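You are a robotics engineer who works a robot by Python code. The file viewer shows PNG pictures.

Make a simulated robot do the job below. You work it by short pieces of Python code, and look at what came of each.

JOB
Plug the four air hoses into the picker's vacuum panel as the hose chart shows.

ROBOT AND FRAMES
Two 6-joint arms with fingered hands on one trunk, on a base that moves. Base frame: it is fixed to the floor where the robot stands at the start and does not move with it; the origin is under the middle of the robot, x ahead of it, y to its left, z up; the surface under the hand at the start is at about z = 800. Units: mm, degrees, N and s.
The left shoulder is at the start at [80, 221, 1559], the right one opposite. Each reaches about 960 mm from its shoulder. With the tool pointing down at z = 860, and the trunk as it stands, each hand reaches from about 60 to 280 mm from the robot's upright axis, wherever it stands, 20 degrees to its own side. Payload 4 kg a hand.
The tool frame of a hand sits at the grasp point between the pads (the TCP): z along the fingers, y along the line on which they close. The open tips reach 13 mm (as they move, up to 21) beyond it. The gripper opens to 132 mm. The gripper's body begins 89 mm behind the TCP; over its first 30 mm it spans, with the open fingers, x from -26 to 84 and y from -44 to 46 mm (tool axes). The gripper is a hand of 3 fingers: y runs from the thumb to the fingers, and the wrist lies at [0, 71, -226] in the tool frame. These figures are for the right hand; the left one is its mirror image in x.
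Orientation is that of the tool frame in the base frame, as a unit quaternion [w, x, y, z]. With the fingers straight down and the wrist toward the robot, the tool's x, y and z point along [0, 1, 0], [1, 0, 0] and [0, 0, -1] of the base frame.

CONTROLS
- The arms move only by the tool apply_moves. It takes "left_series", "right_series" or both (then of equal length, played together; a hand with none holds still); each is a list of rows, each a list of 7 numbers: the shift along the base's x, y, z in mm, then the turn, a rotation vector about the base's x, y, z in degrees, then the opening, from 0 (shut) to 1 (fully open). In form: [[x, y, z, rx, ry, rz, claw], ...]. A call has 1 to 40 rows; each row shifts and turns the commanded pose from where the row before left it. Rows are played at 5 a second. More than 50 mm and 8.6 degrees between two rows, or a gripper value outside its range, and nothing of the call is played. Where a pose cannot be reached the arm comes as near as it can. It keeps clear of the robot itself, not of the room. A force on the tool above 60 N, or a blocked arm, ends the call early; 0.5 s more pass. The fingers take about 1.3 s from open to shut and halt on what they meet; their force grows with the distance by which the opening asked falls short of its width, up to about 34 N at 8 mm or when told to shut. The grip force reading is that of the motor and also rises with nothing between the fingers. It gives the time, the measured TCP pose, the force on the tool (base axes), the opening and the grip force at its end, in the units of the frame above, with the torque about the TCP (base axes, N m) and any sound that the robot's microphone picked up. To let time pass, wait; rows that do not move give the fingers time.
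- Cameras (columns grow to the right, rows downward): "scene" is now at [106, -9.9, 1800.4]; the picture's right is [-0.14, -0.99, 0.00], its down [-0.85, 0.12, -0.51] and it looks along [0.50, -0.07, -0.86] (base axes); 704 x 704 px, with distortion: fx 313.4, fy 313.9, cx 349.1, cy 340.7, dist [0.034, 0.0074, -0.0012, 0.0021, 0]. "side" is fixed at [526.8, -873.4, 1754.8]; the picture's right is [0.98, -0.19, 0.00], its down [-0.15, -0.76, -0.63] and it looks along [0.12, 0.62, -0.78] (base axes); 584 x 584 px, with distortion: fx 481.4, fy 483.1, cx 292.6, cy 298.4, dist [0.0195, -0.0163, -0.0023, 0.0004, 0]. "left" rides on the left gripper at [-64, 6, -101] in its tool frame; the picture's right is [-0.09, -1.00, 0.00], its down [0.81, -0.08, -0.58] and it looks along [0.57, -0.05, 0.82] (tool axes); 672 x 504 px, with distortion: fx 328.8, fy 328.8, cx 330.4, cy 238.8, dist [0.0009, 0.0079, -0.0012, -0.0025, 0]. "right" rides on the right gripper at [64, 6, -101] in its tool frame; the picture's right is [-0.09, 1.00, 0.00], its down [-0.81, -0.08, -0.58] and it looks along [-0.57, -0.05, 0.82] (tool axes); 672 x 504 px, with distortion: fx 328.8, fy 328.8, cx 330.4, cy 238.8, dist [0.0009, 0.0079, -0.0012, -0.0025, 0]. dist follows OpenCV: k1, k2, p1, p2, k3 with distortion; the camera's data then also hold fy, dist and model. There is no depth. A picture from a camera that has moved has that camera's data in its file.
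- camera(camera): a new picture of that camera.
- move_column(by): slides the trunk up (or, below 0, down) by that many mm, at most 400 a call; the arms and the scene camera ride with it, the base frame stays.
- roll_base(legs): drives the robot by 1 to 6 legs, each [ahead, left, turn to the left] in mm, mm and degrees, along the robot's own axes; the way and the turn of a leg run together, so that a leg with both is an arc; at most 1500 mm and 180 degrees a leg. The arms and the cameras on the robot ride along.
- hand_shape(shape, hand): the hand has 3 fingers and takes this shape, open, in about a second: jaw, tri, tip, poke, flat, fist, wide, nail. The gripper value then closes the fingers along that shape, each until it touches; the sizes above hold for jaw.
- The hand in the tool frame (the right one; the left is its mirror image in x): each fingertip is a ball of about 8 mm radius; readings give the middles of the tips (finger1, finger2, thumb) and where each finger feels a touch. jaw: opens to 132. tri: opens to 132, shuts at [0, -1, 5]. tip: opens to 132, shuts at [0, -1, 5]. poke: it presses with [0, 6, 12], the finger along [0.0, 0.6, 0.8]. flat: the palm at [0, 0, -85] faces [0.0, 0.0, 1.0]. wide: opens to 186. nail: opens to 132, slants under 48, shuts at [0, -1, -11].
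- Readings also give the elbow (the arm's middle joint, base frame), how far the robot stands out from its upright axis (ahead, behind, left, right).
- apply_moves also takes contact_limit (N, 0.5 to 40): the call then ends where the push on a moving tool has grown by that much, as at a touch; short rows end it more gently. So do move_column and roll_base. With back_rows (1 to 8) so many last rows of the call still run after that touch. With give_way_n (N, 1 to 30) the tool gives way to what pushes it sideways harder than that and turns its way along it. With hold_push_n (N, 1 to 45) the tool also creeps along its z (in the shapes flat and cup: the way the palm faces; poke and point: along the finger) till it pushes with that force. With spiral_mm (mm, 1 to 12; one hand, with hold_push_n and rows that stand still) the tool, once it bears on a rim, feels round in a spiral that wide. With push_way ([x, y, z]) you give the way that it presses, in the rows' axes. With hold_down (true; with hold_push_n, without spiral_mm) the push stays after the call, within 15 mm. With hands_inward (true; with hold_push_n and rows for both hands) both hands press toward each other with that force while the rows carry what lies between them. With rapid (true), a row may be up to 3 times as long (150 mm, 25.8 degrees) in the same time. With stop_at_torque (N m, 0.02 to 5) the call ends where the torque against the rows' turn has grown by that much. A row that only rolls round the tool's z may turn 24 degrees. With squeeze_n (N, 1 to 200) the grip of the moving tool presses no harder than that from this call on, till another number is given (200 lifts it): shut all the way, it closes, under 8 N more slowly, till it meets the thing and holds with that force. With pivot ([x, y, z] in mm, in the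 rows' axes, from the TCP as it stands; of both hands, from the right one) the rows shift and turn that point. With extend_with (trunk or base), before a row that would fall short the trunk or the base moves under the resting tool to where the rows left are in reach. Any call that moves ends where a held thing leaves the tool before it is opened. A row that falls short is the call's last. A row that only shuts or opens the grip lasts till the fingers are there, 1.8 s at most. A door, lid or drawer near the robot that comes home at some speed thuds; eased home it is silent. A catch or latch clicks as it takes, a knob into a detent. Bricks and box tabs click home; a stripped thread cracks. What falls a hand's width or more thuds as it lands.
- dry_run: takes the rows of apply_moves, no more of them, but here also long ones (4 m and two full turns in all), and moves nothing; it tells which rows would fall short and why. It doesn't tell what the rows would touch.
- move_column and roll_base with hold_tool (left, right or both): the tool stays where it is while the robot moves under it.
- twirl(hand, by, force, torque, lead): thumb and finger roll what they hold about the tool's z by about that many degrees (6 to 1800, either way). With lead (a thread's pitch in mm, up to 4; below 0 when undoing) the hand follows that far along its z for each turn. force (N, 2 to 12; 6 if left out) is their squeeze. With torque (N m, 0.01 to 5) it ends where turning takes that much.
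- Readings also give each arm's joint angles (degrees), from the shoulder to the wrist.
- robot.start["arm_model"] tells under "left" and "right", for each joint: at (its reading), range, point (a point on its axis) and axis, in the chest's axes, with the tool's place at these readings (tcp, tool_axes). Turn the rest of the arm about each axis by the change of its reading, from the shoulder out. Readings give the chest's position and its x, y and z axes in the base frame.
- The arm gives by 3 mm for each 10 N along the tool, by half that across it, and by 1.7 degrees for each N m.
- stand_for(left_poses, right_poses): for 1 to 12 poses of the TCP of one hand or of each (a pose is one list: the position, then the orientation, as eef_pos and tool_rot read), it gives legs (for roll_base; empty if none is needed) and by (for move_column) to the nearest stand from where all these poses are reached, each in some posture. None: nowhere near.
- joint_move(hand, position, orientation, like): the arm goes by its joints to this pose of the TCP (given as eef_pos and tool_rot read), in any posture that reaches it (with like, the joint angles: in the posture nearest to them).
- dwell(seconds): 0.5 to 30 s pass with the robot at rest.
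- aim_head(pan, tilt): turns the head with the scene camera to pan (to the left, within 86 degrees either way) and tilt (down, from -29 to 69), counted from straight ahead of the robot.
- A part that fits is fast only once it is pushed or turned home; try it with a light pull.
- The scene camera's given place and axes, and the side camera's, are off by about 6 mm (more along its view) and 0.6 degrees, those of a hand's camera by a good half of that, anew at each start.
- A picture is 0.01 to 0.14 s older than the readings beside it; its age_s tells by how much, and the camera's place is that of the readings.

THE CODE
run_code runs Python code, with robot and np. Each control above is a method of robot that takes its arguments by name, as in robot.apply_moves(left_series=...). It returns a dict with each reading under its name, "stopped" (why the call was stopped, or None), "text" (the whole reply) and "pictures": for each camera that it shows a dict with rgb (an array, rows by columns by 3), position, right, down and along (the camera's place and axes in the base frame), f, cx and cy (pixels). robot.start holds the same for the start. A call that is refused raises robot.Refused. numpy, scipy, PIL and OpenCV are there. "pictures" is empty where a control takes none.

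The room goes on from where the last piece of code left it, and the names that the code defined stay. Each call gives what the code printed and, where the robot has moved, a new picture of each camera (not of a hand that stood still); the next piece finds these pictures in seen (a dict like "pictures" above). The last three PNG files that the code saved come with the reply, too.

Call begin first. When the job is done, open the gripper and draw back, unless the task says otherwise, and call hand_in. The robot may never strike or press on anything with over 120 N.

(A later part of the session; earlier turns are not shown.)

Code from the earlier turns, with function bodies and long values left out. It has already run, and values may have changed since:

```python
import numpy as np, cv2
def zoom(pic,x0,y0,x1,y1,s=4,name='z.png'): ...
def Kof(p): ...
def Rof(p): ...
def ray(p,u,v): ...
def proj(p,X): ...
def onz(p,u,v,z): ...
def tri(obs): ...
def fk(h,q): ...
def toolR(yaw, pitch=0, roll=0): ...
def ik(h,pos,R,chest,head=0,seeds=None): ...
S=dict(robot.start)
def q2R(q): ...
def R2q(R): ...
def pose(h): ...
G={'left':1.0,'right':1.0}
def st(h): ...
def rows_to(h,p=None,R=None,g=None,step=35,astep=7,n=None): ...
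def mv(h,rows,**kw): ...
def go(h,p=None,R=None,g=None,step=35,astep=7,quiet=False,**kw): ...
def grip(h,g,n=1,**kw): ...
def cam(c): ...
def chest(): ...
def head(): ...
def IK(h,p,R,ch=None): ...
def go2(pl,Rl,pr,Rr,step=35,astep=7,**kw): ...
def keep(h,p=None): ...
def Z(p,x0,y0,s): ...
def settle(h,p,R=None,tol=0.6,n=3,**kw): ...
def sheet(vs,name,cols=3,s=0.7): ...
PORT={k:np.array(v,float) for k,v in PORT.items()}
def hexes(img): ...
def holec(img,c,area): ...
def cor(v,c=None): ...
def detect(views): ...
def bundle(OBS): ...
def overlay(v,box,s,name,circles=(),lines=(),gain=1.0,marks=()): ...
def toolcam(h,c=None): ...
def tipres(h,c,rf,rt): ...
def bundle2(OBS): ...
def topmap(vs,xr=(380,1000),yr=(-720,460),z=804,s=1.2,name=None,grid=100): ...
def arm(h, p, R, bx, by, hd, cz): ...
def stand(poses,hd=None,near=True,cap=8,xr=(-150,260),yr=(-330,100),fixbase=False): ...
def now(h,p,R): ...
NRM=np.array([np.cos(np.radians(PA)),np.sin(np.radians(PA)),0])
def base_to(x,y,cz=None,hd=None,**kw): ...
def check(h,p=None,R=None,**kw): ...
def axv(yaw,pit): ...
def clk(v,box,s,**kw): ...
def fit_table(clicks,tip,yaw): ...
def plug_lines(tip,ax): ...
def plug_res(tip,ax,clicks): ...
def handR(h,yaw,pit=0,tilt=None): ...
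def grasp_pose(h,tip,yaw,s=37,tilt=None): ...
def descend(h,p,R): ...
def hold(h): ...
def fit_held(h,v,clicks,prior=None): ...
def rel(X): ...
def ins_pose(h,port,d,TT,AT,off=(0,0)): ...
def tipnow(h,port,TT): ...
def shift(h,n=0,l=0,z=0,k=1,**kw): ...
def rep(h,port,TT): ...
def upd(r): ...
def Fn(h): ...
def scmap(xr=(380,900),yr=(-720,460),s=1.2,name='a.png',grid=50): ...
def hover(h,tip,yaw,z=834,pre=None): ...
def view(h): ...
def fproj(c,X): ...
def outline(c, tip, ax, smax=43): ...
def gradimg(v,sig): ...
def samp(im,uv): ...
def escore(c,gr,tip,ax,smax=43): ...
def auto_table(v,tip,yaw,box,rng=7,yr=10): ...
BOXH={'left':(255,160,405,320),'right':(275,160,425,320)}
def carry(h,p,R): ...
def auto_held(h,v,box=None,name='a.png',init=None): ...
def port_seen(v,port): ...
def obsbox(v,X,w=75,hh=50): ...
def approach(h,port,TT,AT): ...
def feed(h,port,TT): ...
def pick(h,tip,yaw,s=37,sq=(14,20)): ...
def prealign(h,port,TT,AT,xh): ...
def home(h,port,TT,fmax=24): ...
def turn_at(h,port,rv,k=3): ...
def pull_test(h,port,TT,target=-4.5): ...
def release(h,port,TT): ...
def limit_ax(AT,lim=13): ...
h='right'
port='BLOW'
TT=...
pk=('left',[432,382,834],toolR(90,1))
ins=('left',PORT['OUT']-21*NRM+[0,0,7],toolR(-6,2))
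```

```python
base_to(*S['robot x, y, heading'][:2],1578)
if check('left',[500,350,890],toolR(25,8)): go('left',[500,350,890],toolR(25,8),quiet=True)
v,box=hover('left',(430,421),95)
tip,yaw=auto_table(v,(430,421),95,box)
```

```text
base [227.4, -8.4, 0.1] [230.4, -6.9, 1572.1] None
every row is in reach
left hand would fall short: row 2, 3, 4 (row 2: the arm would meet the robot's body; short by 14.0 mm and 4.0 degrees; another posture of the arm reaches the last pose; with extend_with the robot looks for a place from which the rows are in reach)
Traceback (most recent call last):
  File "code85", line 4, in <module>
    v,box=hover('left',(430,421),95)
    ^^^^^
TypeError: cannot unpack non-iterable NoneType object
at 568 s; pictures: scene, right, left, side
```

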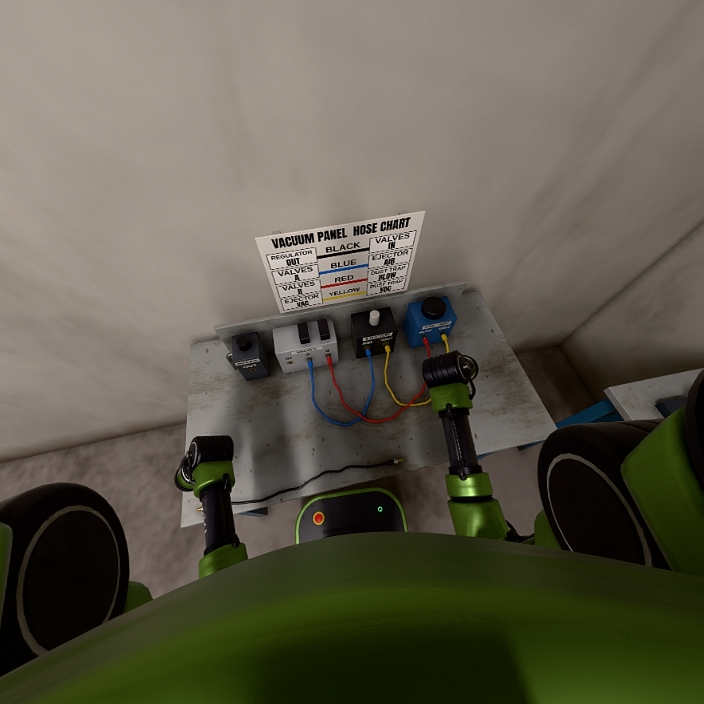

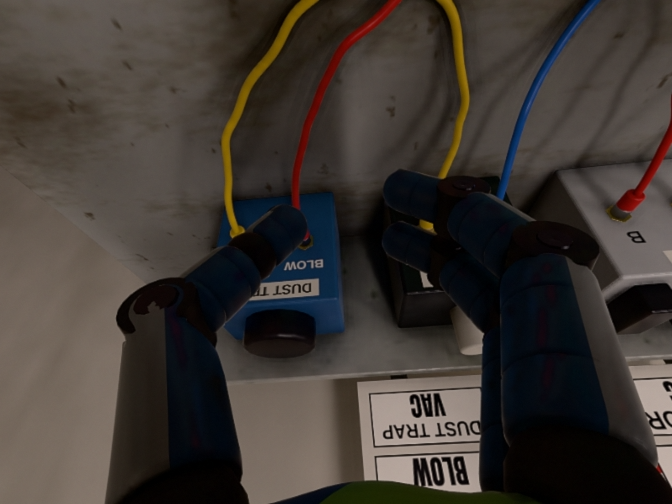

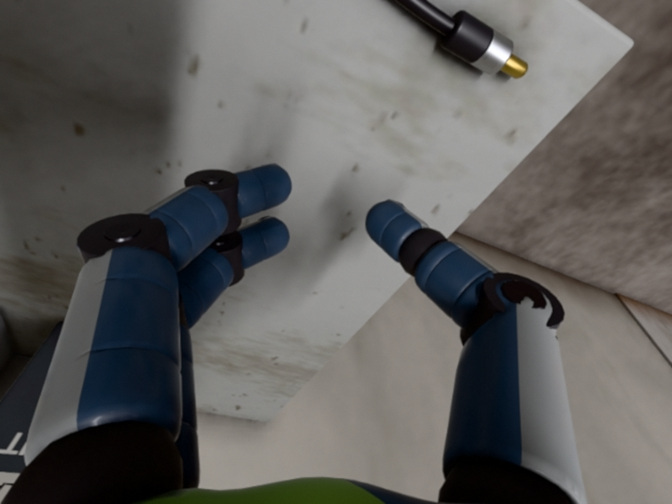

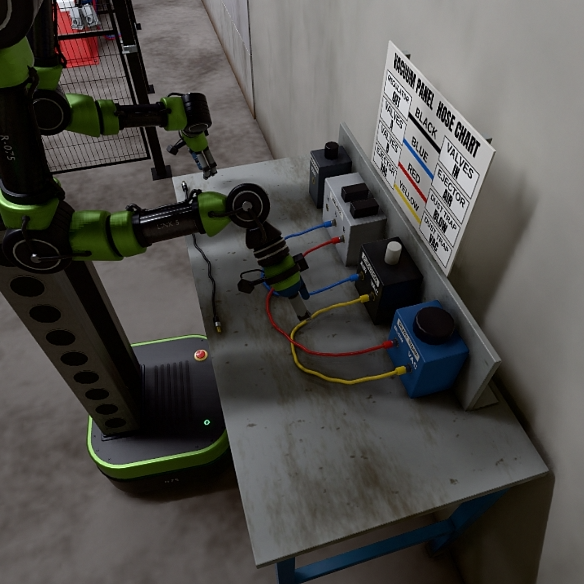

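```python
for bx in (80,110,140): print(bx,np.round(np.array(arm('left',[433,385,834],toolR(95,1),bx,-10,0.1,1578),float)))
base_to(108,-10,hold_tool='left');st('left');st('right')
upd(robot.move_column(by=float(min(1580-chest()[2],S['trunk travel left (down, up)'][1]-1)),hold_tool='left'))
r_=hover('left',(430,421),95)
if r_: v,box=r_;tip,yaw=auto_table(v,(430,421),95,box)
```

```text
80 [  8.  27.   6.  64. 107.]
110 [  8.  29.   2.  70. 107.]
140 [  8.  31.  -2.  74. 107.]
base [105.9, -7.7, 0.4] [112.6, -9.9, 1573.0] None
left pos [498.5 351.  889.2] yaw 25.0 z [ 0.13  0.06 -0.99] F [-0.2, -0.5, -0.9] T [0.04, 0.02, -0.02] w 30.2 ff 0.1 q [10.4, -8.4, 0.0, 90.8, -40.7, -87.1, -69.1] stop None
right pos [ 541.2 -302.3 1013. ] yaw -175.2 z [ 0.34  0.03 -0.94] F [0.0, 0.2, -0.7] T [0.01, 0.0, -0.01] w 30.6 ff 0.0 q [2.8, -17.8, 0.0, 117.6, -38.2, -77.7, -88.6] stop None
every row is in reach
every row is in reach
left pos [435.5 384.3 833.3] yaw 95.3 z [-0.    0.01 -1.  ] F [1.0, 0.7, -0.6] T [0.0, -0.02, -0.01] w 37.5 ff 0.1 q [28.2, 2.0, 0.0, 69.2, -16.1, -107.8, -23.1] stop None
plug [422.4  419.1   95.97] score 1.274817929092737
at 576 s; pictures: scene, right, left, side, a.png
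```

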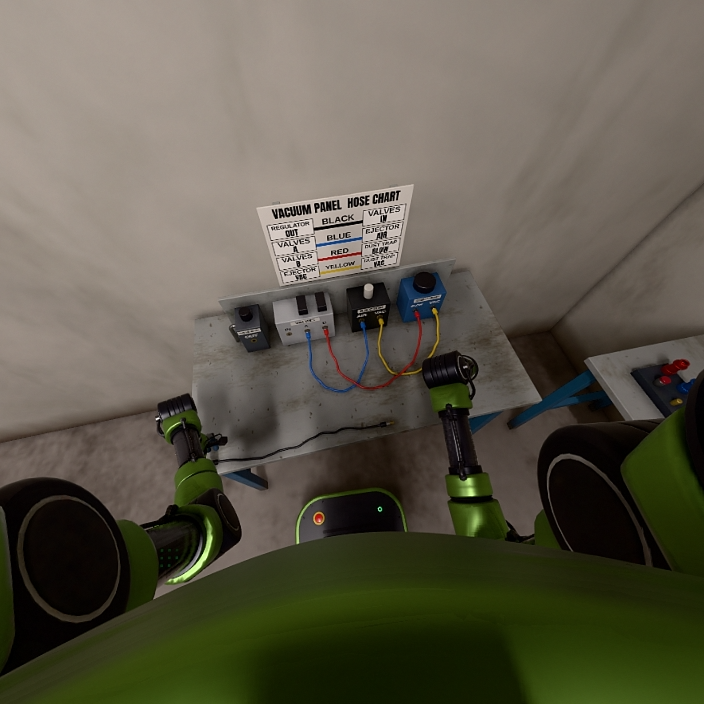

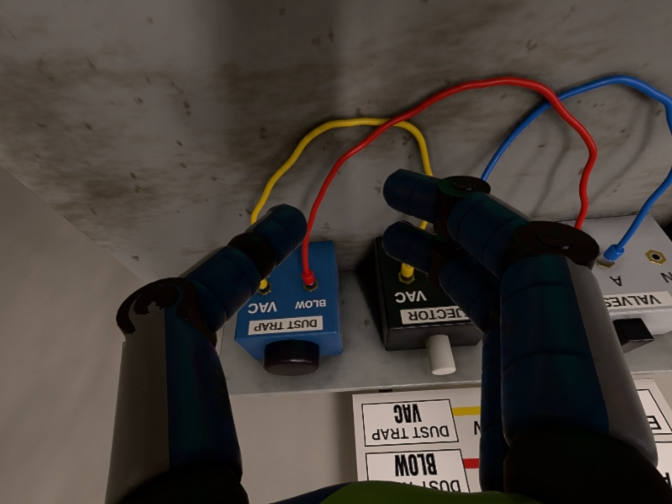

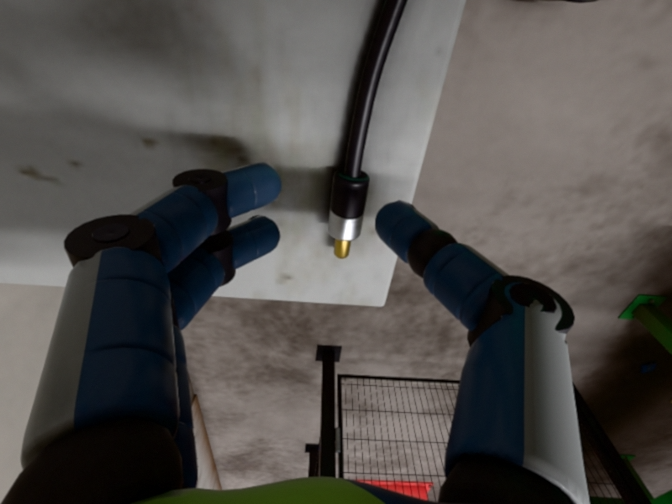

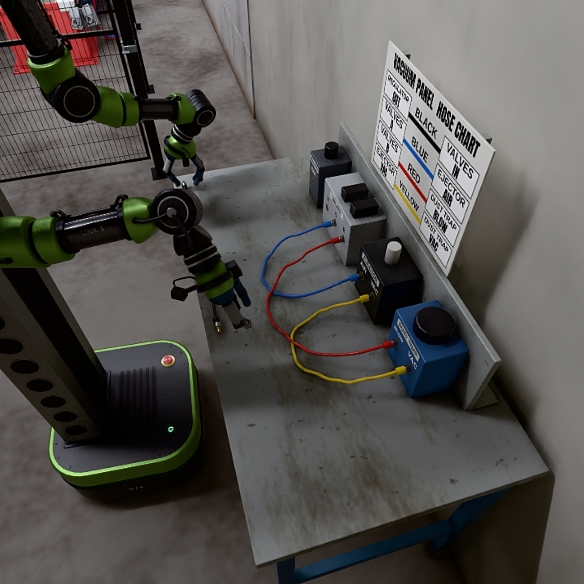

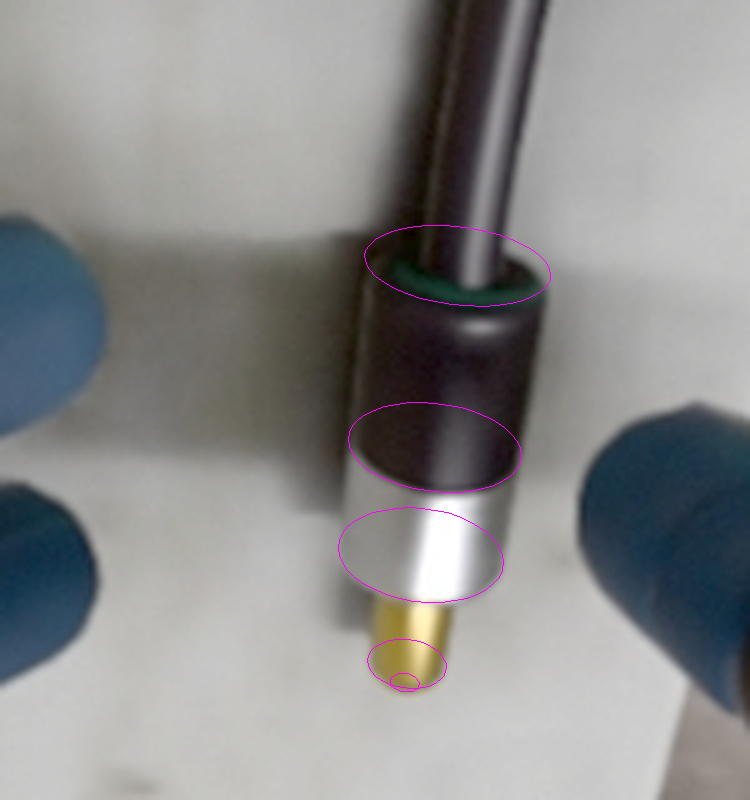

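```python
c=cor(v);E1,E2=onz(c,440,100,800),onz(c,386,305,800);n_=np.cross(E2-E1,[0,0,1.]);n_/=np.linalg.norm(n_);print('edge distance',(tip-37*axv(yaw,0)-E1)@n_)
import inspect
def pick(h,tip,yaw,s=37,sq=(14,20),g=0.24):
    p,R=grasp_pose(h,tip,yaw,s=s);G[h]=g
    p0,_=pose(h);go(h,[p[0],p[1],min(p0[2],833)],R,step=8,astep=3,quiet=True);upd(robot.dwell(seconds=0.5))
    v=view(h);tip,yaw=auto_table(v,tip,yaw,BOXH[h],rng=2.8,yr=4);p,R=grasp_pose(h,tip,yaw,s=s)
    go(h,p+[0,0,4],R,step=5,quiet=True,contact_limit=4)
    for i in range(3):
        mv(h,[[0,0,0,0,0,0,G[h]]]*7,hold_push_n=4);st(h)
        if pose(h)[0][2]>817.5: print('too high',S.get(h+'_touch'));return False
        v=view(h);dz=np.array([0,0,815-v['pos'][2]]);v['pos']=v['pos']+dz;v['position']=v['position']+dz
        tip,yaw=auto_table(v,tip,yaw,BOXH[h],rng=2.8,yr=4)
        p,R=grasp_pose(h,tip,yaw,s=s);e=p-v['pos'];et=v['R'].T@e;print('err',et)
        if abs(et[0])<0.7 and abs(et[1])<1.3 or i==2: break
        mv(h,[[0,0,4,0,0,0,G[h]],[float(e[0]),float(e[1]),0,0,0,0,G[h]],[0,0,0,0,0,0,G[h]]])
    G[h]=0
    mv(h,[[0,0,0,0,0,0,0]]*4,hold_push_n=4,squeeze_n=10);st(h);hold(h)
    mv(h,[[0,0,4,0,0,0,0]]*3);hold(h)
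    for q in sq: mv(h,[[0,0,0,0,0,0,0]]*4,squeeze_n=q)
    upd(robot.dwell(seconds=1));st(h);hold(h)
    v=view(h);return auto_held(h,v,name='b.png')
res=pick('left',tip,yaw,s=37.3,g=0.19)
```

```text
edge distance 32.47899374420253
plug [423.56 419.96  96.21] score 1.2206249826840485
left pos [424.4 383.  814.4] yaw 96.3 z [-0.    0.02 -1.  ] F [-0.5, -0.6, 5.3] T [-0.03, 0.03, 0.04] w 25.8 ff 0.0 q [28.8, 2.1, 0.0, 65.2, -15.9, -104.2, -21.4] stop None
plug [422.45 420.8   96.04] score 1.1125533562578704
err [0.41 2.04 0.  ]
left pos [428.8 383.7 814.6] yaw 96.3 z [-0.    0.02 -1.  ] F [-0.5, -0.5, 4.3] T [-0.04, -0.01, -0.01] w 25.2 ff 0.1 q [28.7, 2.7, 0.0, 64.6, -15.8, -104.2, -21.3] stop None
plug [423.11 420.51  96.  ] score 1.1671659631120532
err [-0.17 -1.81 -0.  ]
left pos [426.5 382.2 814.4] yaw 96.3 z [-0.    0.02 -1.  ] F [0.0, -0.4, 4.8] T [-0.02, -0.02, 0.02] w 24.9 ff 0.1 q [28.7, 2.2, 0.0, 65.2, -15.9, -104.2, -21.4] stop None
plug [422.58 419.78  97.47] score 1.1089334113694325
err [0.41 1.   0.01]
left pos [426.9 382.4 814.3] yaw 96.3 z [-0.    0.02 -1.  ] F [0.0, 0.5, 2.0] T [-0.06, 0.01, 0.01] w 11.4 ff 10.2 q [28.7, 2.2, 0.0, 65.2, -15.9, -104.2, -21.4] stop None
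w 11.4 ff 10.2 tips [[-12.4, 13.2, 5.9], [12.8, 13.1, 5.4], [-0.1, -12.7, 3.5]] touch [[-8.5, 10.5, 7.4], [10.6, 8.5, 5.6], [0.1, -7.3, 5.3]] stop None
w 10.2 ff 6.7 tips [[-11.7, 13.3, 5.1], [12.3, 13.7, 4.5], [-0.2, -13.2, 4.0]] touch [[-5.7, 9.6, 5.1], [11.3, 8.2, 5.9], [1.9, -6.1, 5.0]] stop None
left pos [426.2 383.9 827.9] yaw 96.3 z [-0.    0.02 -1.  ] F [-0.1, -0.6, -0.6] T [0.0, -0.01, 0.03] w 10.7 ff 13.9 q [28.8, 1.0, 0.0, 69.0, -16.1, -106.7, -22.2] stop None
w 10.7 ff 13.9 tips [[-11.7, 13.3, 5.1], [12.3, 13.7, 4.5], [-0.5, -11.5, 2.4]] touch [[-6.0, 10.7, 5.3], [10.9, 7.5, 6.5], [0.6, -6.6, 5.5]] stop None
held [38.51 -4.41  8.71 -9.63  2.18] mid [2.06 1.77 7.32] score 1.4244504835879785 [np.float64(1.424), np.float64(1.424), np.float64(1.424), np.float64(1.424), np.float64(1.424)]
at 592 s; pictures: scene, left, side, a.png, b.png
```

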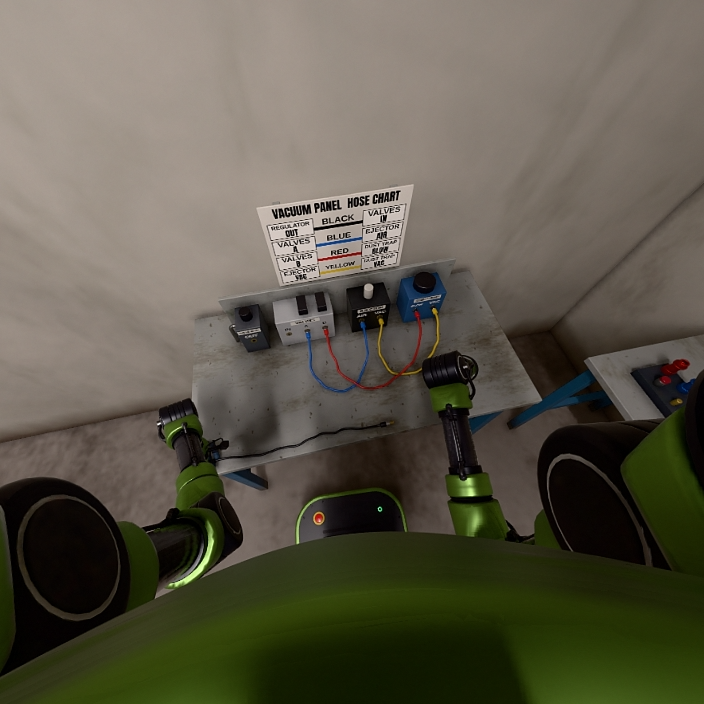

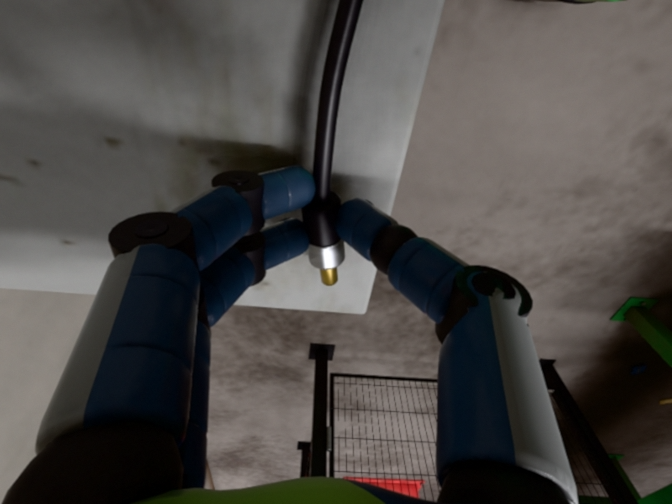

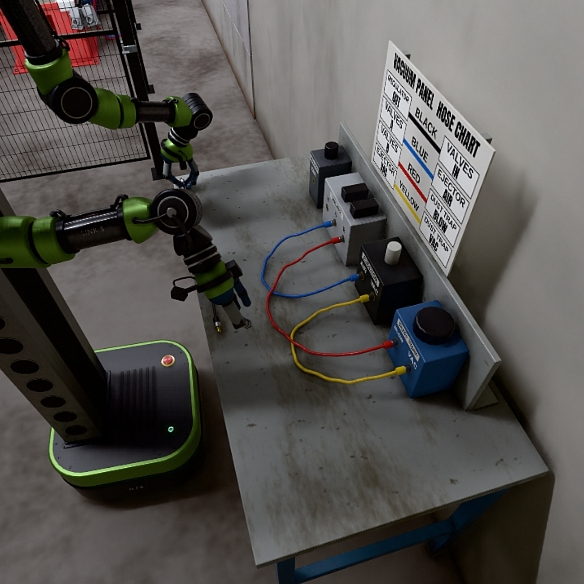

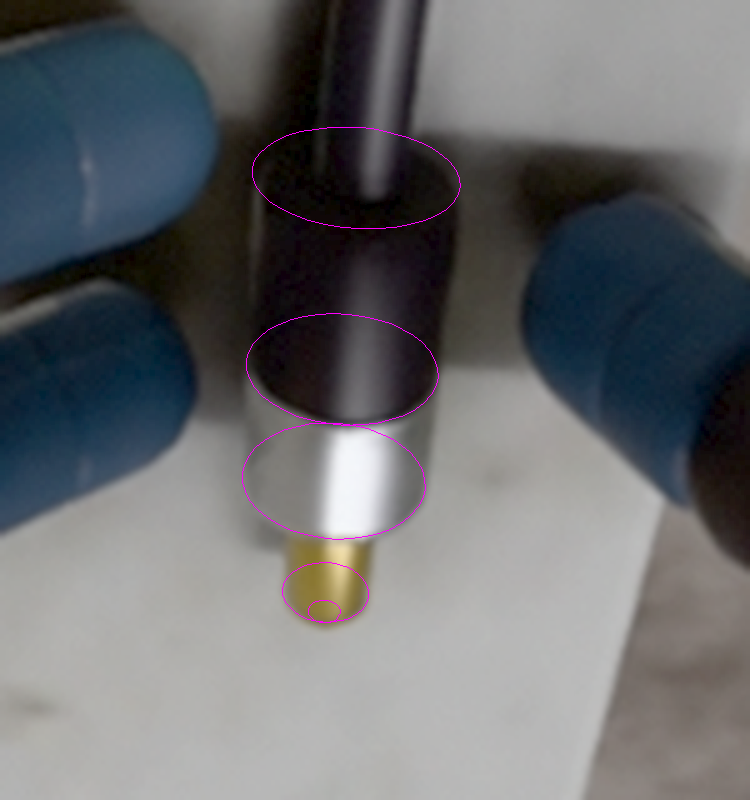

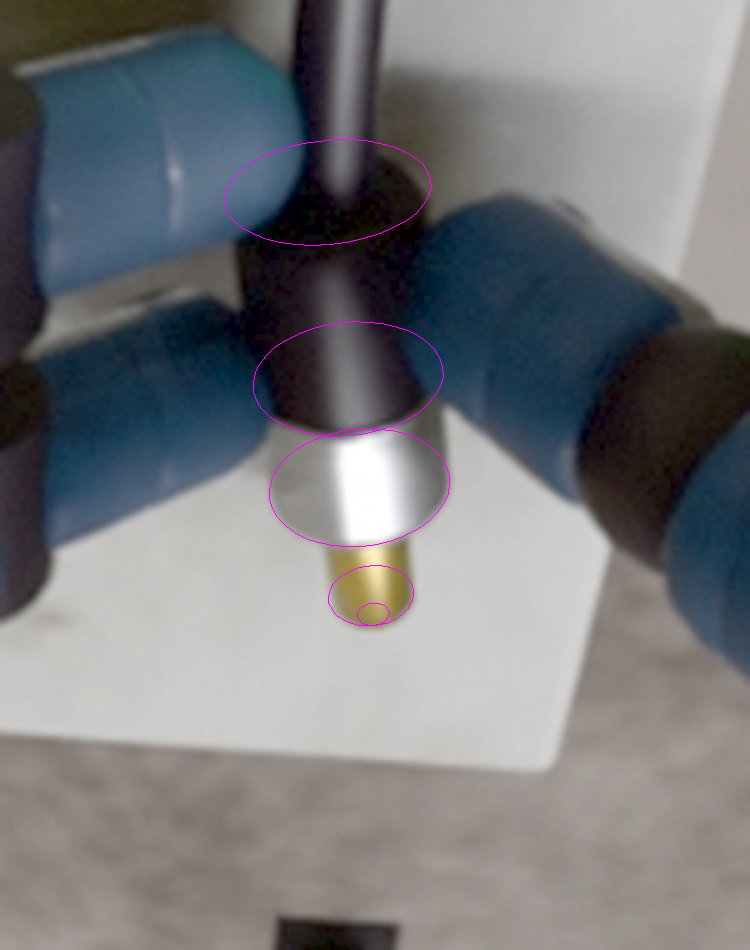

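```python
h='left';port='OUT'
carry(h,[540,410,835],toolR(84,1)) and carry(h,[640,405,858],toolR(55,1))
```

```text
[10. 23. 22. 41. 98.]
every row is in reach
left pos [541.5 408.1 831.2] yaw 84.0 z [-0.    0.02 -1.  ] F [-1.0, 0.0, -0.2] T [0.02, 0.01, 0.0] w 10.7 ff 14.2 q [22.9, 21.2, 0.0, 42.5, -19.4, -99.2, -26.0] stop None
w 10.7 ff 14.2 tips [[-11.7, 13.3, 5.1], [12.3, 13.7, 4.5], [-0.5, -11.5, 2.4]] touch [[-6.5, 10.9, 5.2], [10.8, 8.6, 5.7], [0.7, -6.3, 5.0]] stop None
[-99.  16.  41.  12.  82.]
every row is in reach
left pos [637.2 404.8 859.6] yaw 55.0 z [ 0.02  0.   -1.  ] F [0.5, 0.1, -0.8] T [-0.01, 0.02, 0.04] w 10.0 ff 13.7 q [16.0, 37.9, 0.0, 18.6, -30.5, -83.9, -40.4] stop None
w 10.0 ff 13.7 tips [[-11.7, 13.3, 5.1], [12.3, 13.7, 4.5], [-0.5, -11.4, 3.3]] touch [[-7.0, 10.0, 6.9], [9.5, 7.7, 5.9], [0.7, -5.3, 4.6]] stop None
at 597 s; pictures: scene, left, side
```

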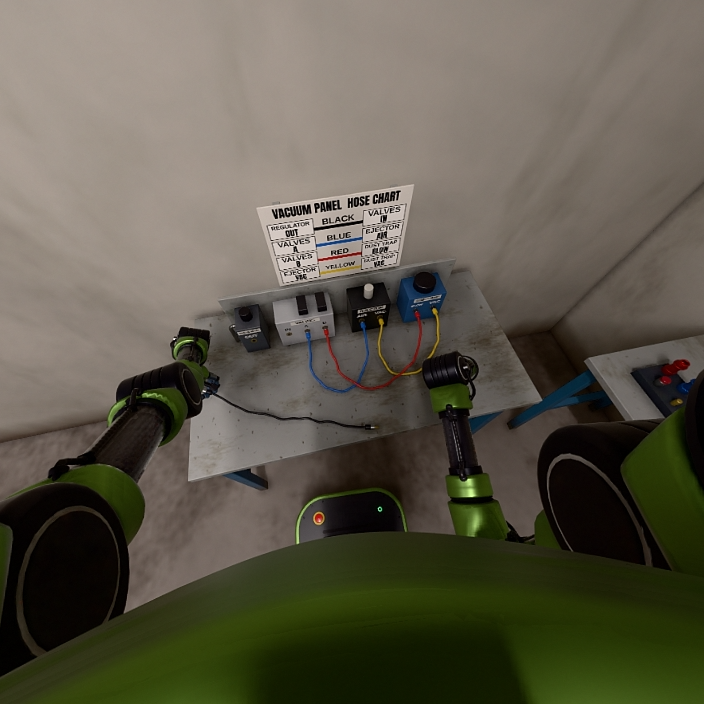

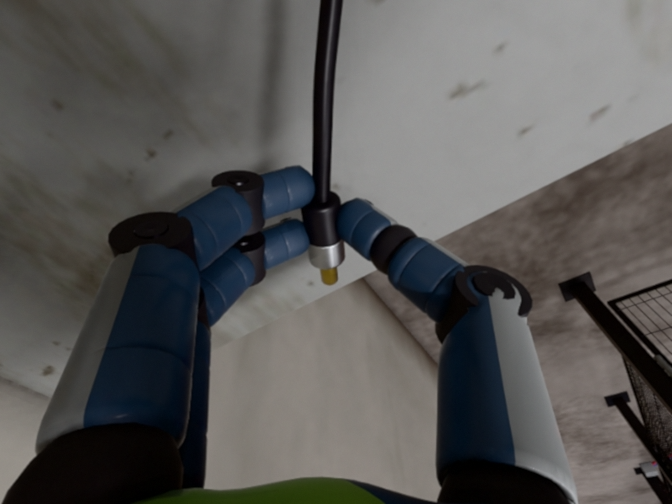

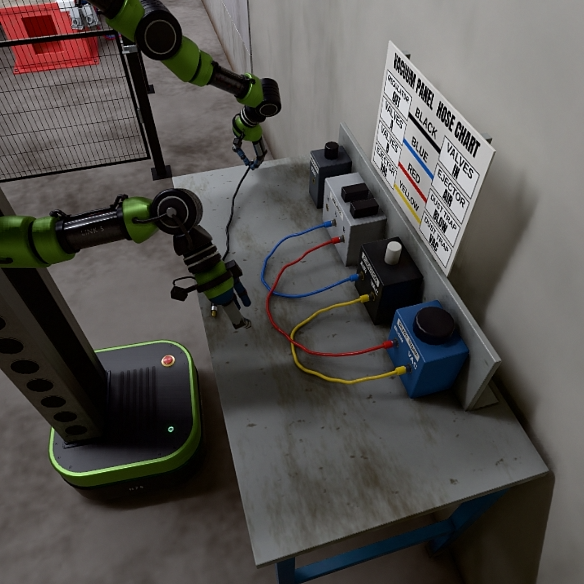

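```python
base_to(226,-10,1545,hold_tool='left');st('left');hold('left')
carry(h,[720,385,878],toolR(35,1)) and carry(h,[745,310,882],toolR(14,1))
```

```text
base [227.5, -7.8, 0.4] [230.4, -10.0, 1546.8] None
left pos [636.3 401.1 860.1] yaw 54.9 z [ 0.01  0.01 -1.  ] F [1.1, 0.3, -0.9] T [-0.02, -0.04, -0.01] w 9.9 ff 14.4 q [21.0, 6.4, 0.0, 74.6, -33.3, -102.4, -57.2] stop None
w 9.9 ff 14.4 tips [[-11.7, 13.3, 5.1], [12.3, 13.7, 4.5], [-0.5, -11.4, 3.3]] touch [[-5.6, 10.9, 5.1], [9.5, 7.4, 6.5], [0.5, -5.3, 5.0]] stop None
[20. 13. 15. 66. 95.]
every row is in reach
left pos [721.5 385.2 876.1] yaw 34.9 z [ 0.01  0.01 -1.  ] F [-0.1, -0.4, -0.3] T [0.0, 0.01, -0.02] w 10.5 ff 14.6 q [13.9, 14.6, 0.0, 66.4, -37.5, -95.0, -67.6] stop None
w 10.5 ff 14.6 tips [[-12.3, 12.6, 5.6], [12.3, 13.7, 4.5], [-0.5, -11.4, 3.3]] touch [[-5.5, 11.8, 6.4], [9.9, 7.2, 6.0], [1.3, -4.7, 5.3]] stop None
[24.  3. 13. 69. 90.]
every row is in reach
left pos [745.9 313.  881.9] yaw 13.9 z [ 0.02  0.   -1.  ] F [-0.9, -0.4, -0.8] T [-0.02, -0.01, 0.01] w 10.5 ff 14.1 q [3.8, 12.0, 0.0, 70.9, -39.4, -89.8, -77.2] stop None
w 10.5 ff 14.1 tips [[-12.3, 12.6, 5.6], [12.3, 13.7, 4.5], [-0.5, -11.4, 3.3]] touch [[-6.5, 12.3, 6.0], [10.0, 7.9, 6.0], [2.4, -5.4, 5.0]] stop None
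at 606 s; pictures: scene, right, left, side
```

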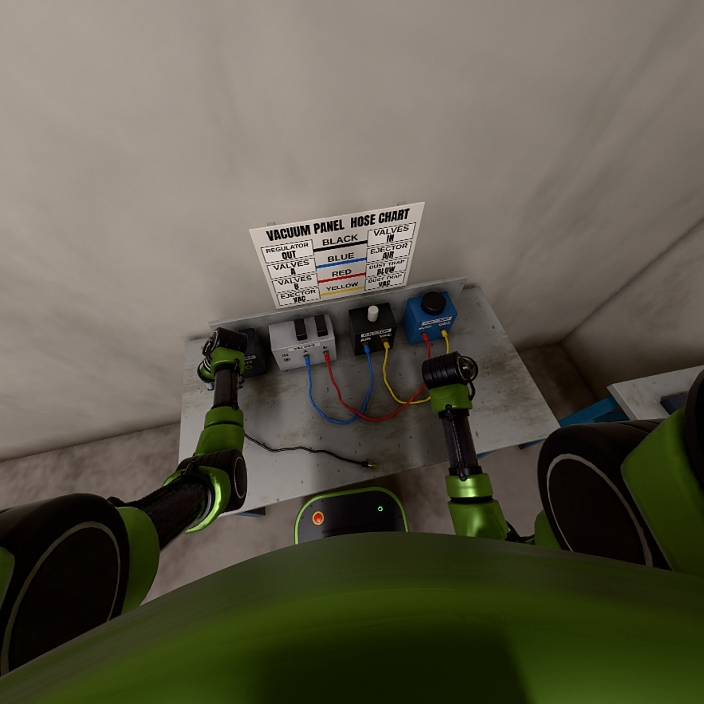

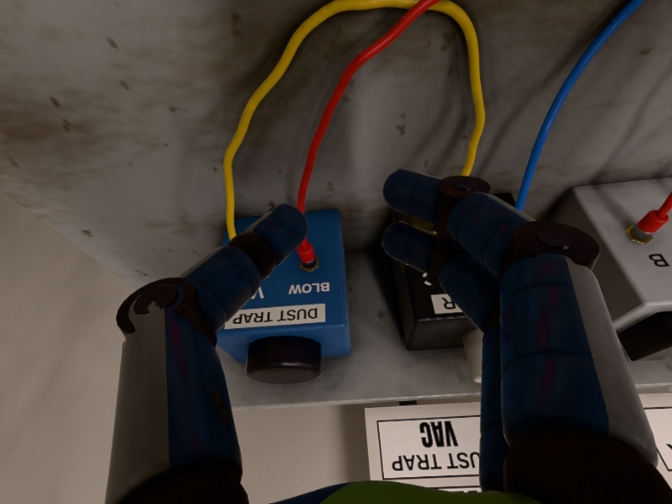

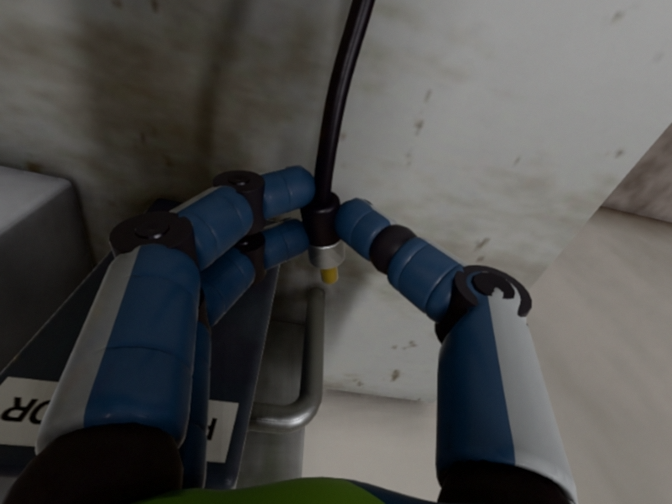

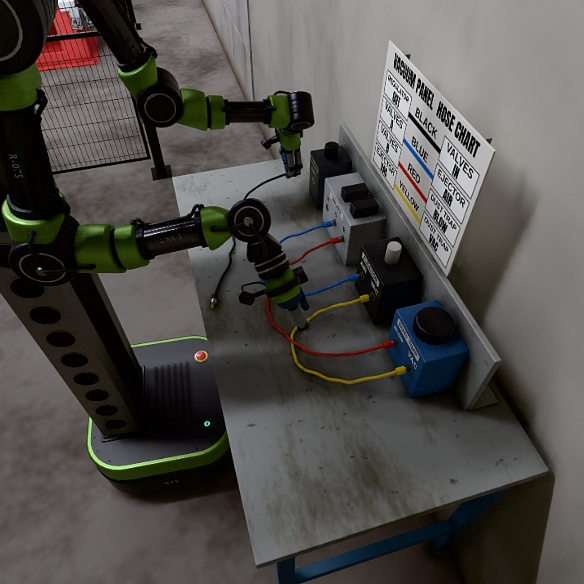

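```python
carry(h,[748,280,882],toolR(6,1));a1=cam('side')['rgb'][250:340,170:260].copy()
carry(h,[750,254,882],toolR(-3,2));a2=cam('side')['rgb'][250:340,170:260].copy()
sheet([seen['side']['rgb'][250:340,170:260].copy(),a1,a2],'b.png',3,4)
upd(robot.dwell(seconds=0.6));v=view(h)
TT,AT,xh=auto_held(h,v);port_seen(v,port);print(now(h,*ins_pose(h,port,-18,TT,AT)))
```

```text
[24. -1. 12. 71. 88.]
every row is in reach
left pos [746.6 278.9 882.8] yaw 6.4 z [ 0.02  0.   -1.  ] F [0.0, 0.2, -0.3] T [0.01, 0.01, -0.04] w 10.4 ff 14.1 q [-0.6, 10.7, 0.0, 72.7, -39.9, -88.5, -80.0] stop None
w 10.4 ff 14.1 tips [[-12.3, 12.6, 5.6], [12.3, 13.7, 4.5], [-0.5, -11.4, 3.3]] touch [[-5.5, 11.8, 6.0], [10.2, 8.0, 6.0], [0.4, -4.3, 4.6]] stop None
[26. -4. 10. 74. 84.]
every row is in reach
left pos [748.8 253.2 881.6] yaw -3.4 z [ 0.03 -0.   -1.  ] F [0.0, -0.6, -0.5] T [-0.02, 0.01, 0.0] w 10.4 ff 14.2 q [-3.9, 8.5, 0.0, 75.5, -40.2, -83.9, -84.8] stop None
w 10.4 ff 14.2 tips [[-12.3, 12.6, 5.6], [12.3, 13.7, 4.5], [-0.5, -11.4, 3.3]] touch [[-6.0, 11.4, 6.4], [10.4, 8.0, 6.1], [1.8, -4.8, 5.3]] stop None
held [ 37.19  -4.59   7.71 -10.2    2.71] mid [0.81 1.95 5.99] score 1.0605453402089426 [np.float64(1.06), np.float64(1.061), np.float64(1.06), np.float64(1.06), np.float64(1.06)]
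port seen - model: l,z -0.34 -0.56
[22. -3. 15. 66. 80.]
at 610 s; pictures: scene, left, side, b.png, a.png
```

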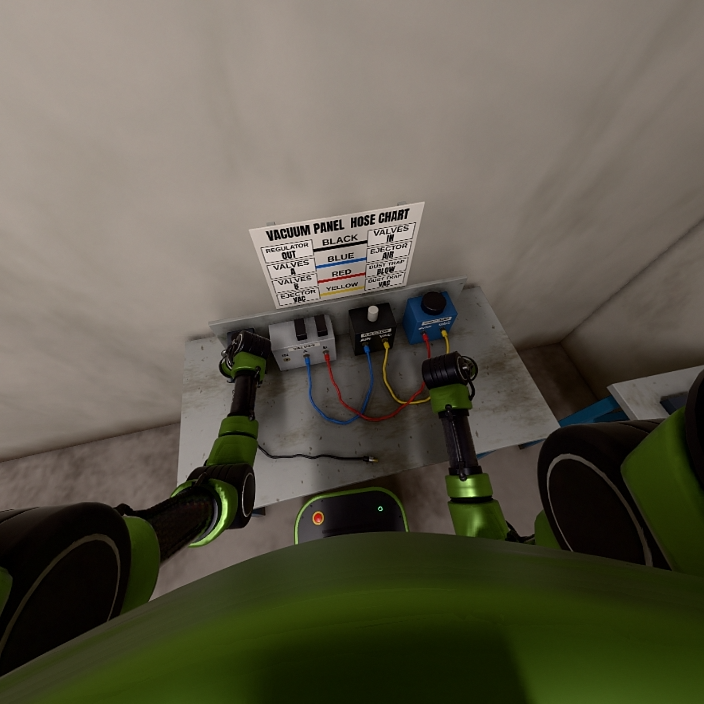

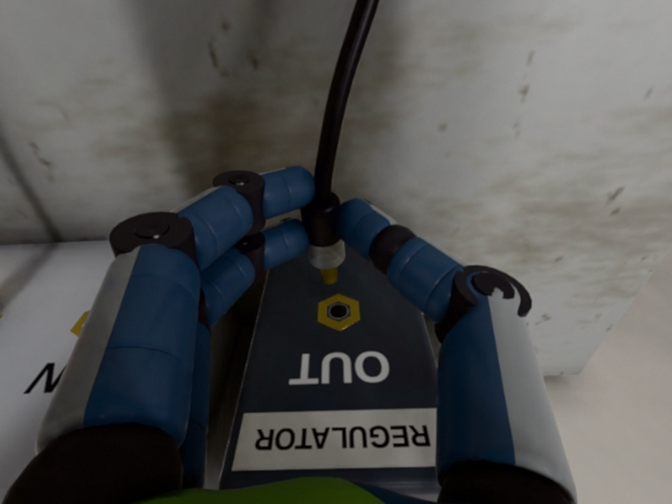

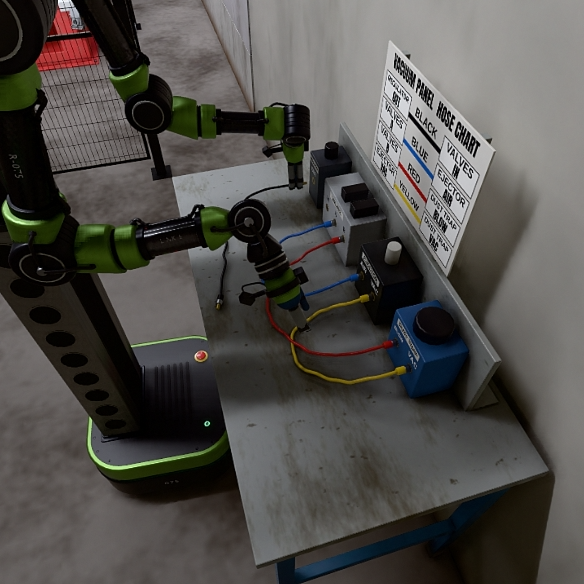

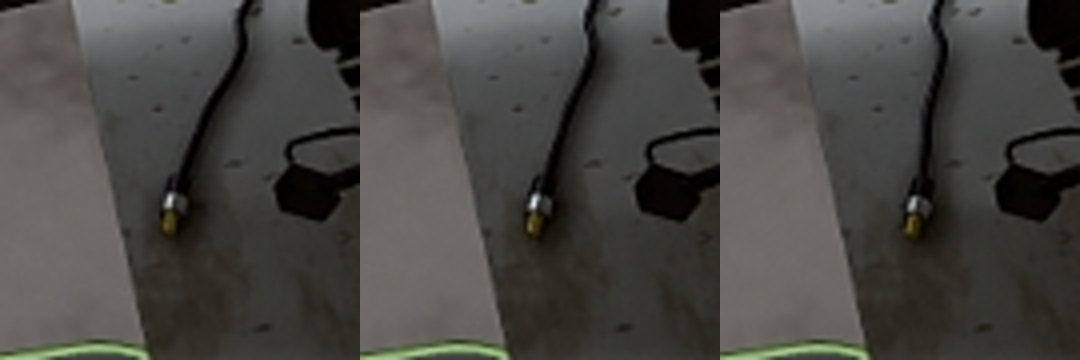

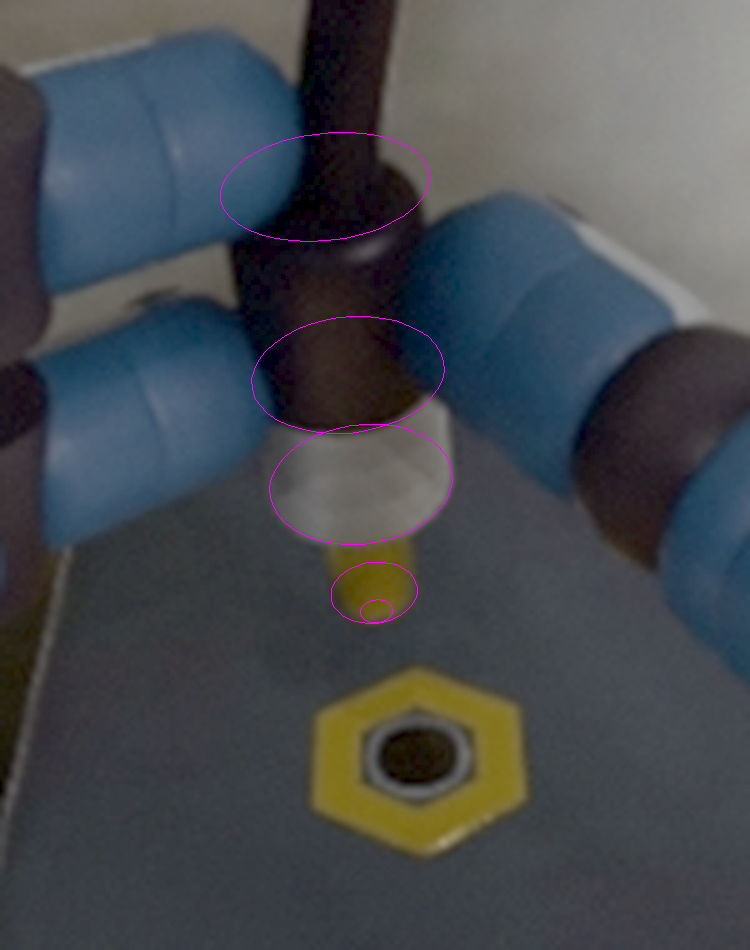

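```python
TT,AT,xh=prealign(h,port,TT,AT,xh)
approach(h,port,TT,limit_ax(AT))
```

```text
held [ 37.19  -4.61   7.81 -10.24   2.85] mid [0.83 1.96 6.01] score 1.0581687546364777 [np.float64(1.058)]
[26. -4.  9. 74. 82.] [22. -3. 15. 67. 80.]
port seen - model: l,z -0.4 2.05
port seen - model: l,z 0.35 -0.06
port seen - model: l,z 0.48 1.59
port seen - model: l,z 1.12 1.07
[[ 3.4   0.94 -1.36]
 [ 5.25  1.22 -1.82]
 [ 4.31  1.06 -1.79]
 [ 3.98  1.55  0.04]]
tip n,l,z [-2.55  1.84 -0.31] F n,l,z [ 0.23 -0.73 -0.2 ] T [-0.03, -0.02, 0.04] w 10.4 ff 13.9 | None []
at 619 s; pictures: scene, left, side, b.png, a.png
```

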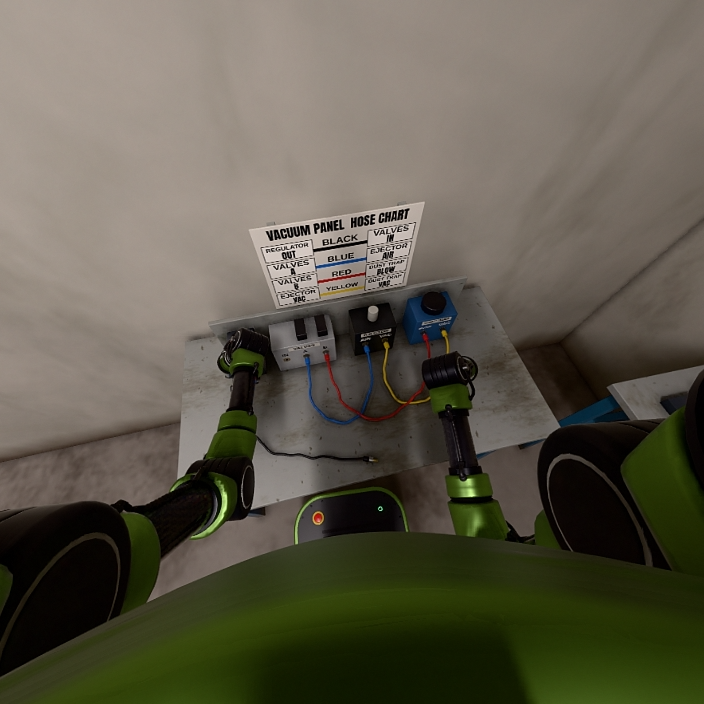

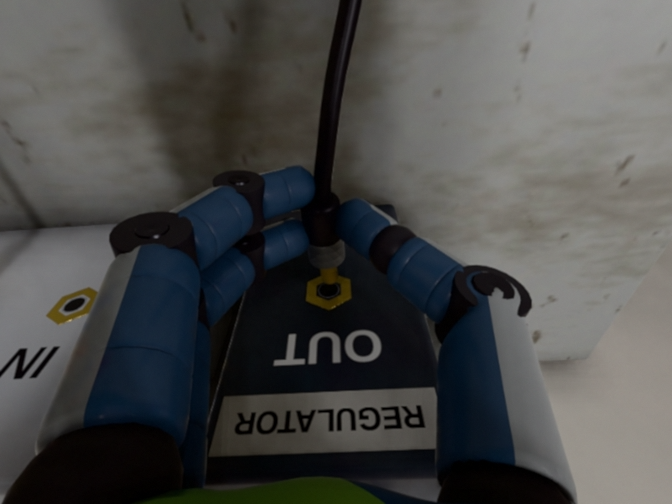

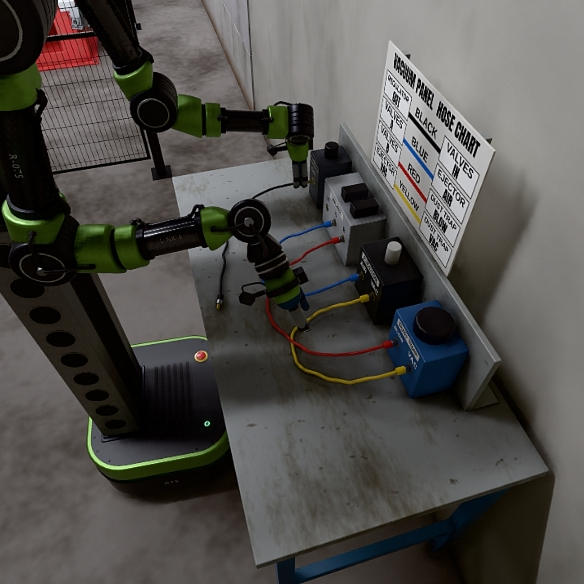

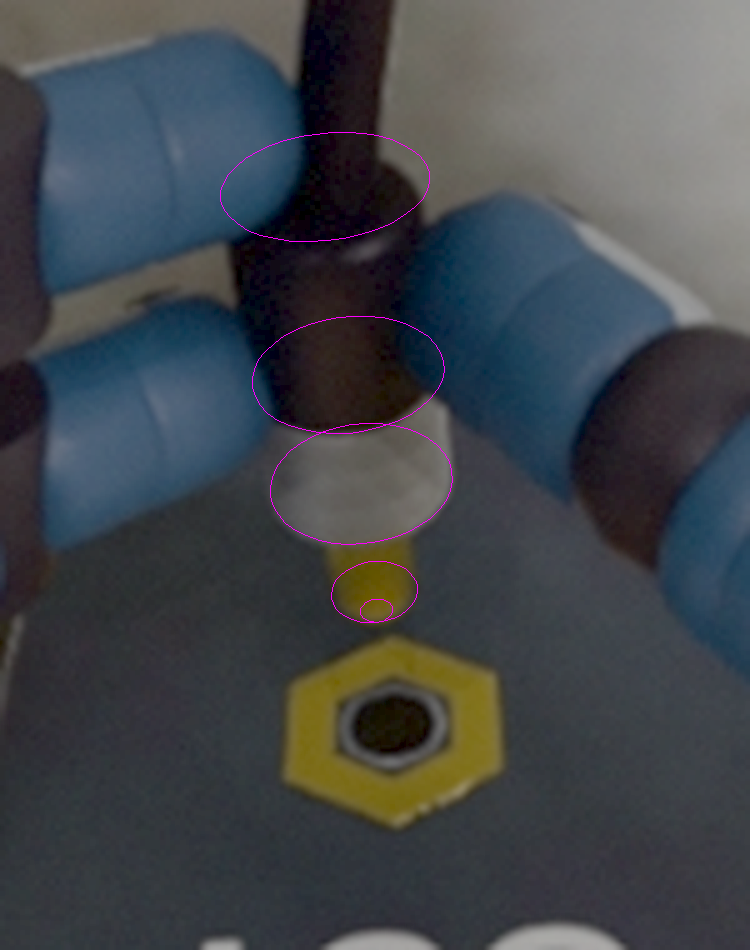

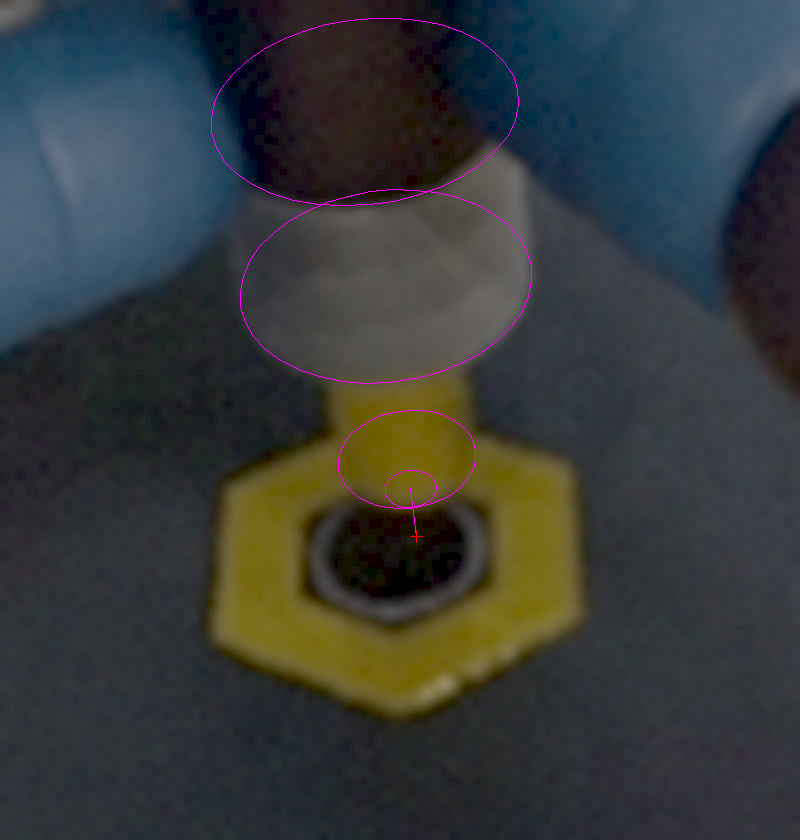

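```python
shift(h,0,-0.9,0.6)
feed(h,port,TT)
if tipnow(h,port,TT)[0]>5.5:
    turn_at(h,port,[0,0,-1.0],k=1);rep(h,port,TT)
    ok=home(h,port,TT,fmax=21)
```

```text
tip n,l,z [-0.66 -2.37  0.39] F n,l,z [-0.25 -1.48 -0.4 ] T [0.03, 0.01, 0.01] w 10.4 ff 13.8 | None []
tip n,l,z [ 0.84 -1.51  0.89] F n,l,z [-0.71 -0.03 -0.5 ] T [-0.04, 0.01, 0.01] w 10.4 ff 13.8 | None []
tip n,l,z [ 1.95 -1.42  0.49] F n,l,z [-2.19  0.22 -0.1 ] T [0.02, 0.0, 0.0] w 10.4 ff 13.9 | None []
tip n,l,z [ 6.44  0.44 -0.19] F n,l,z [-4.76  0.68  1.2 ] T [0.0, 0.01, -0.01] w 10.5 ff 19.7 | None []
tip n,l,z [ 8.57 -1.38  0.21] F n,l,z [-4.98  1.5   0.8 ] T [-0.01, 0.02, 0.01] w 10.6 ff 20.0 | None []
tip n,l,z [ 8.97 -1.42 -0.19] F n,l,z [-5.34  0.83  0.5 ] T [0.03, -0.03, 0.03] w 10.6 ff 19.6 | None []
w 10.6 ff 19.6 tips [[-11.6, 13.3, 4.2], [12.3, 13.7, 4.5], [-0.2, -9.5, 2.4]] touch [[-5.8, 12.0, 6.4], [10.3, 8.2, 5.8], [0.8, -4.3, 4.2]] stop None
tip n,l,z [10.07  0.45  0.84] F n,l,z [-5.26  0.63  0.5 ] T [-0.01, -0.02, 0.04] w 10.6 ff 20.2 | None []
tip n,l,z [10.34  0.24  0.86] F n,l,z [-6.9   0.39  0.5 ] T [0.03, 0.02, 0.01] w 10.6 ff 20.1 | None []
tip n,l,z [11.12 -1.03  0.56] F n,l,z [-8.02  1.2   0.7 ] T [0.04, 0.01, 0.02] w 10.6 ff 19.9 | None []
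tip n,l,z [10.97  0.79  0.71] F n,l,z [-9.77  0.77  1.1 ] T [0.02, 0.04, -0.01] w 10.6 ff 19.5 | None []
tip n,l,z [12.55 -0.57 -1.59] F n,l,z [-12.49  -0.26   1.4 ] T [-0.01, 0.04, -0.05] w 10.6 ff 19.8 | None []
>> heard: snap
tip n,l,z [17.66  0.33  0.11] F n,l,z [-11.64  -0.85   1.7 ] T [0.0, -0.01, -0.02] w 10.6 ff 20.5 | None [('heard', 'snap')]
tip n,l,z [17.85  0.43  0.16] F n,l,z [-14.13   0.41   0.7 ] T [0.01, 0.03, -0.04] w 10.6 ff 20.0 | None []
tip n,l,z [17.85  0.43  0.16] F n,l,z [-14.94   0.39   0.8 ] T [-0.01, 0.03, -0.09] w 10.6 ff 20.1 | None []
w 10.6 ff 20.1 tips [[-11.8, 13.9, 5.3], [12.3, 13.7, 4.5], [-0.2, -9.5, 2.4]] touch [[-5.0, 12.1, 6.8], [10.0, 9.2, 5.4], [0.8, -4.5, 3.9]] stop None
SNAPPED True
at 633 s; pictures: scene, left, side, b.png, a.png
```

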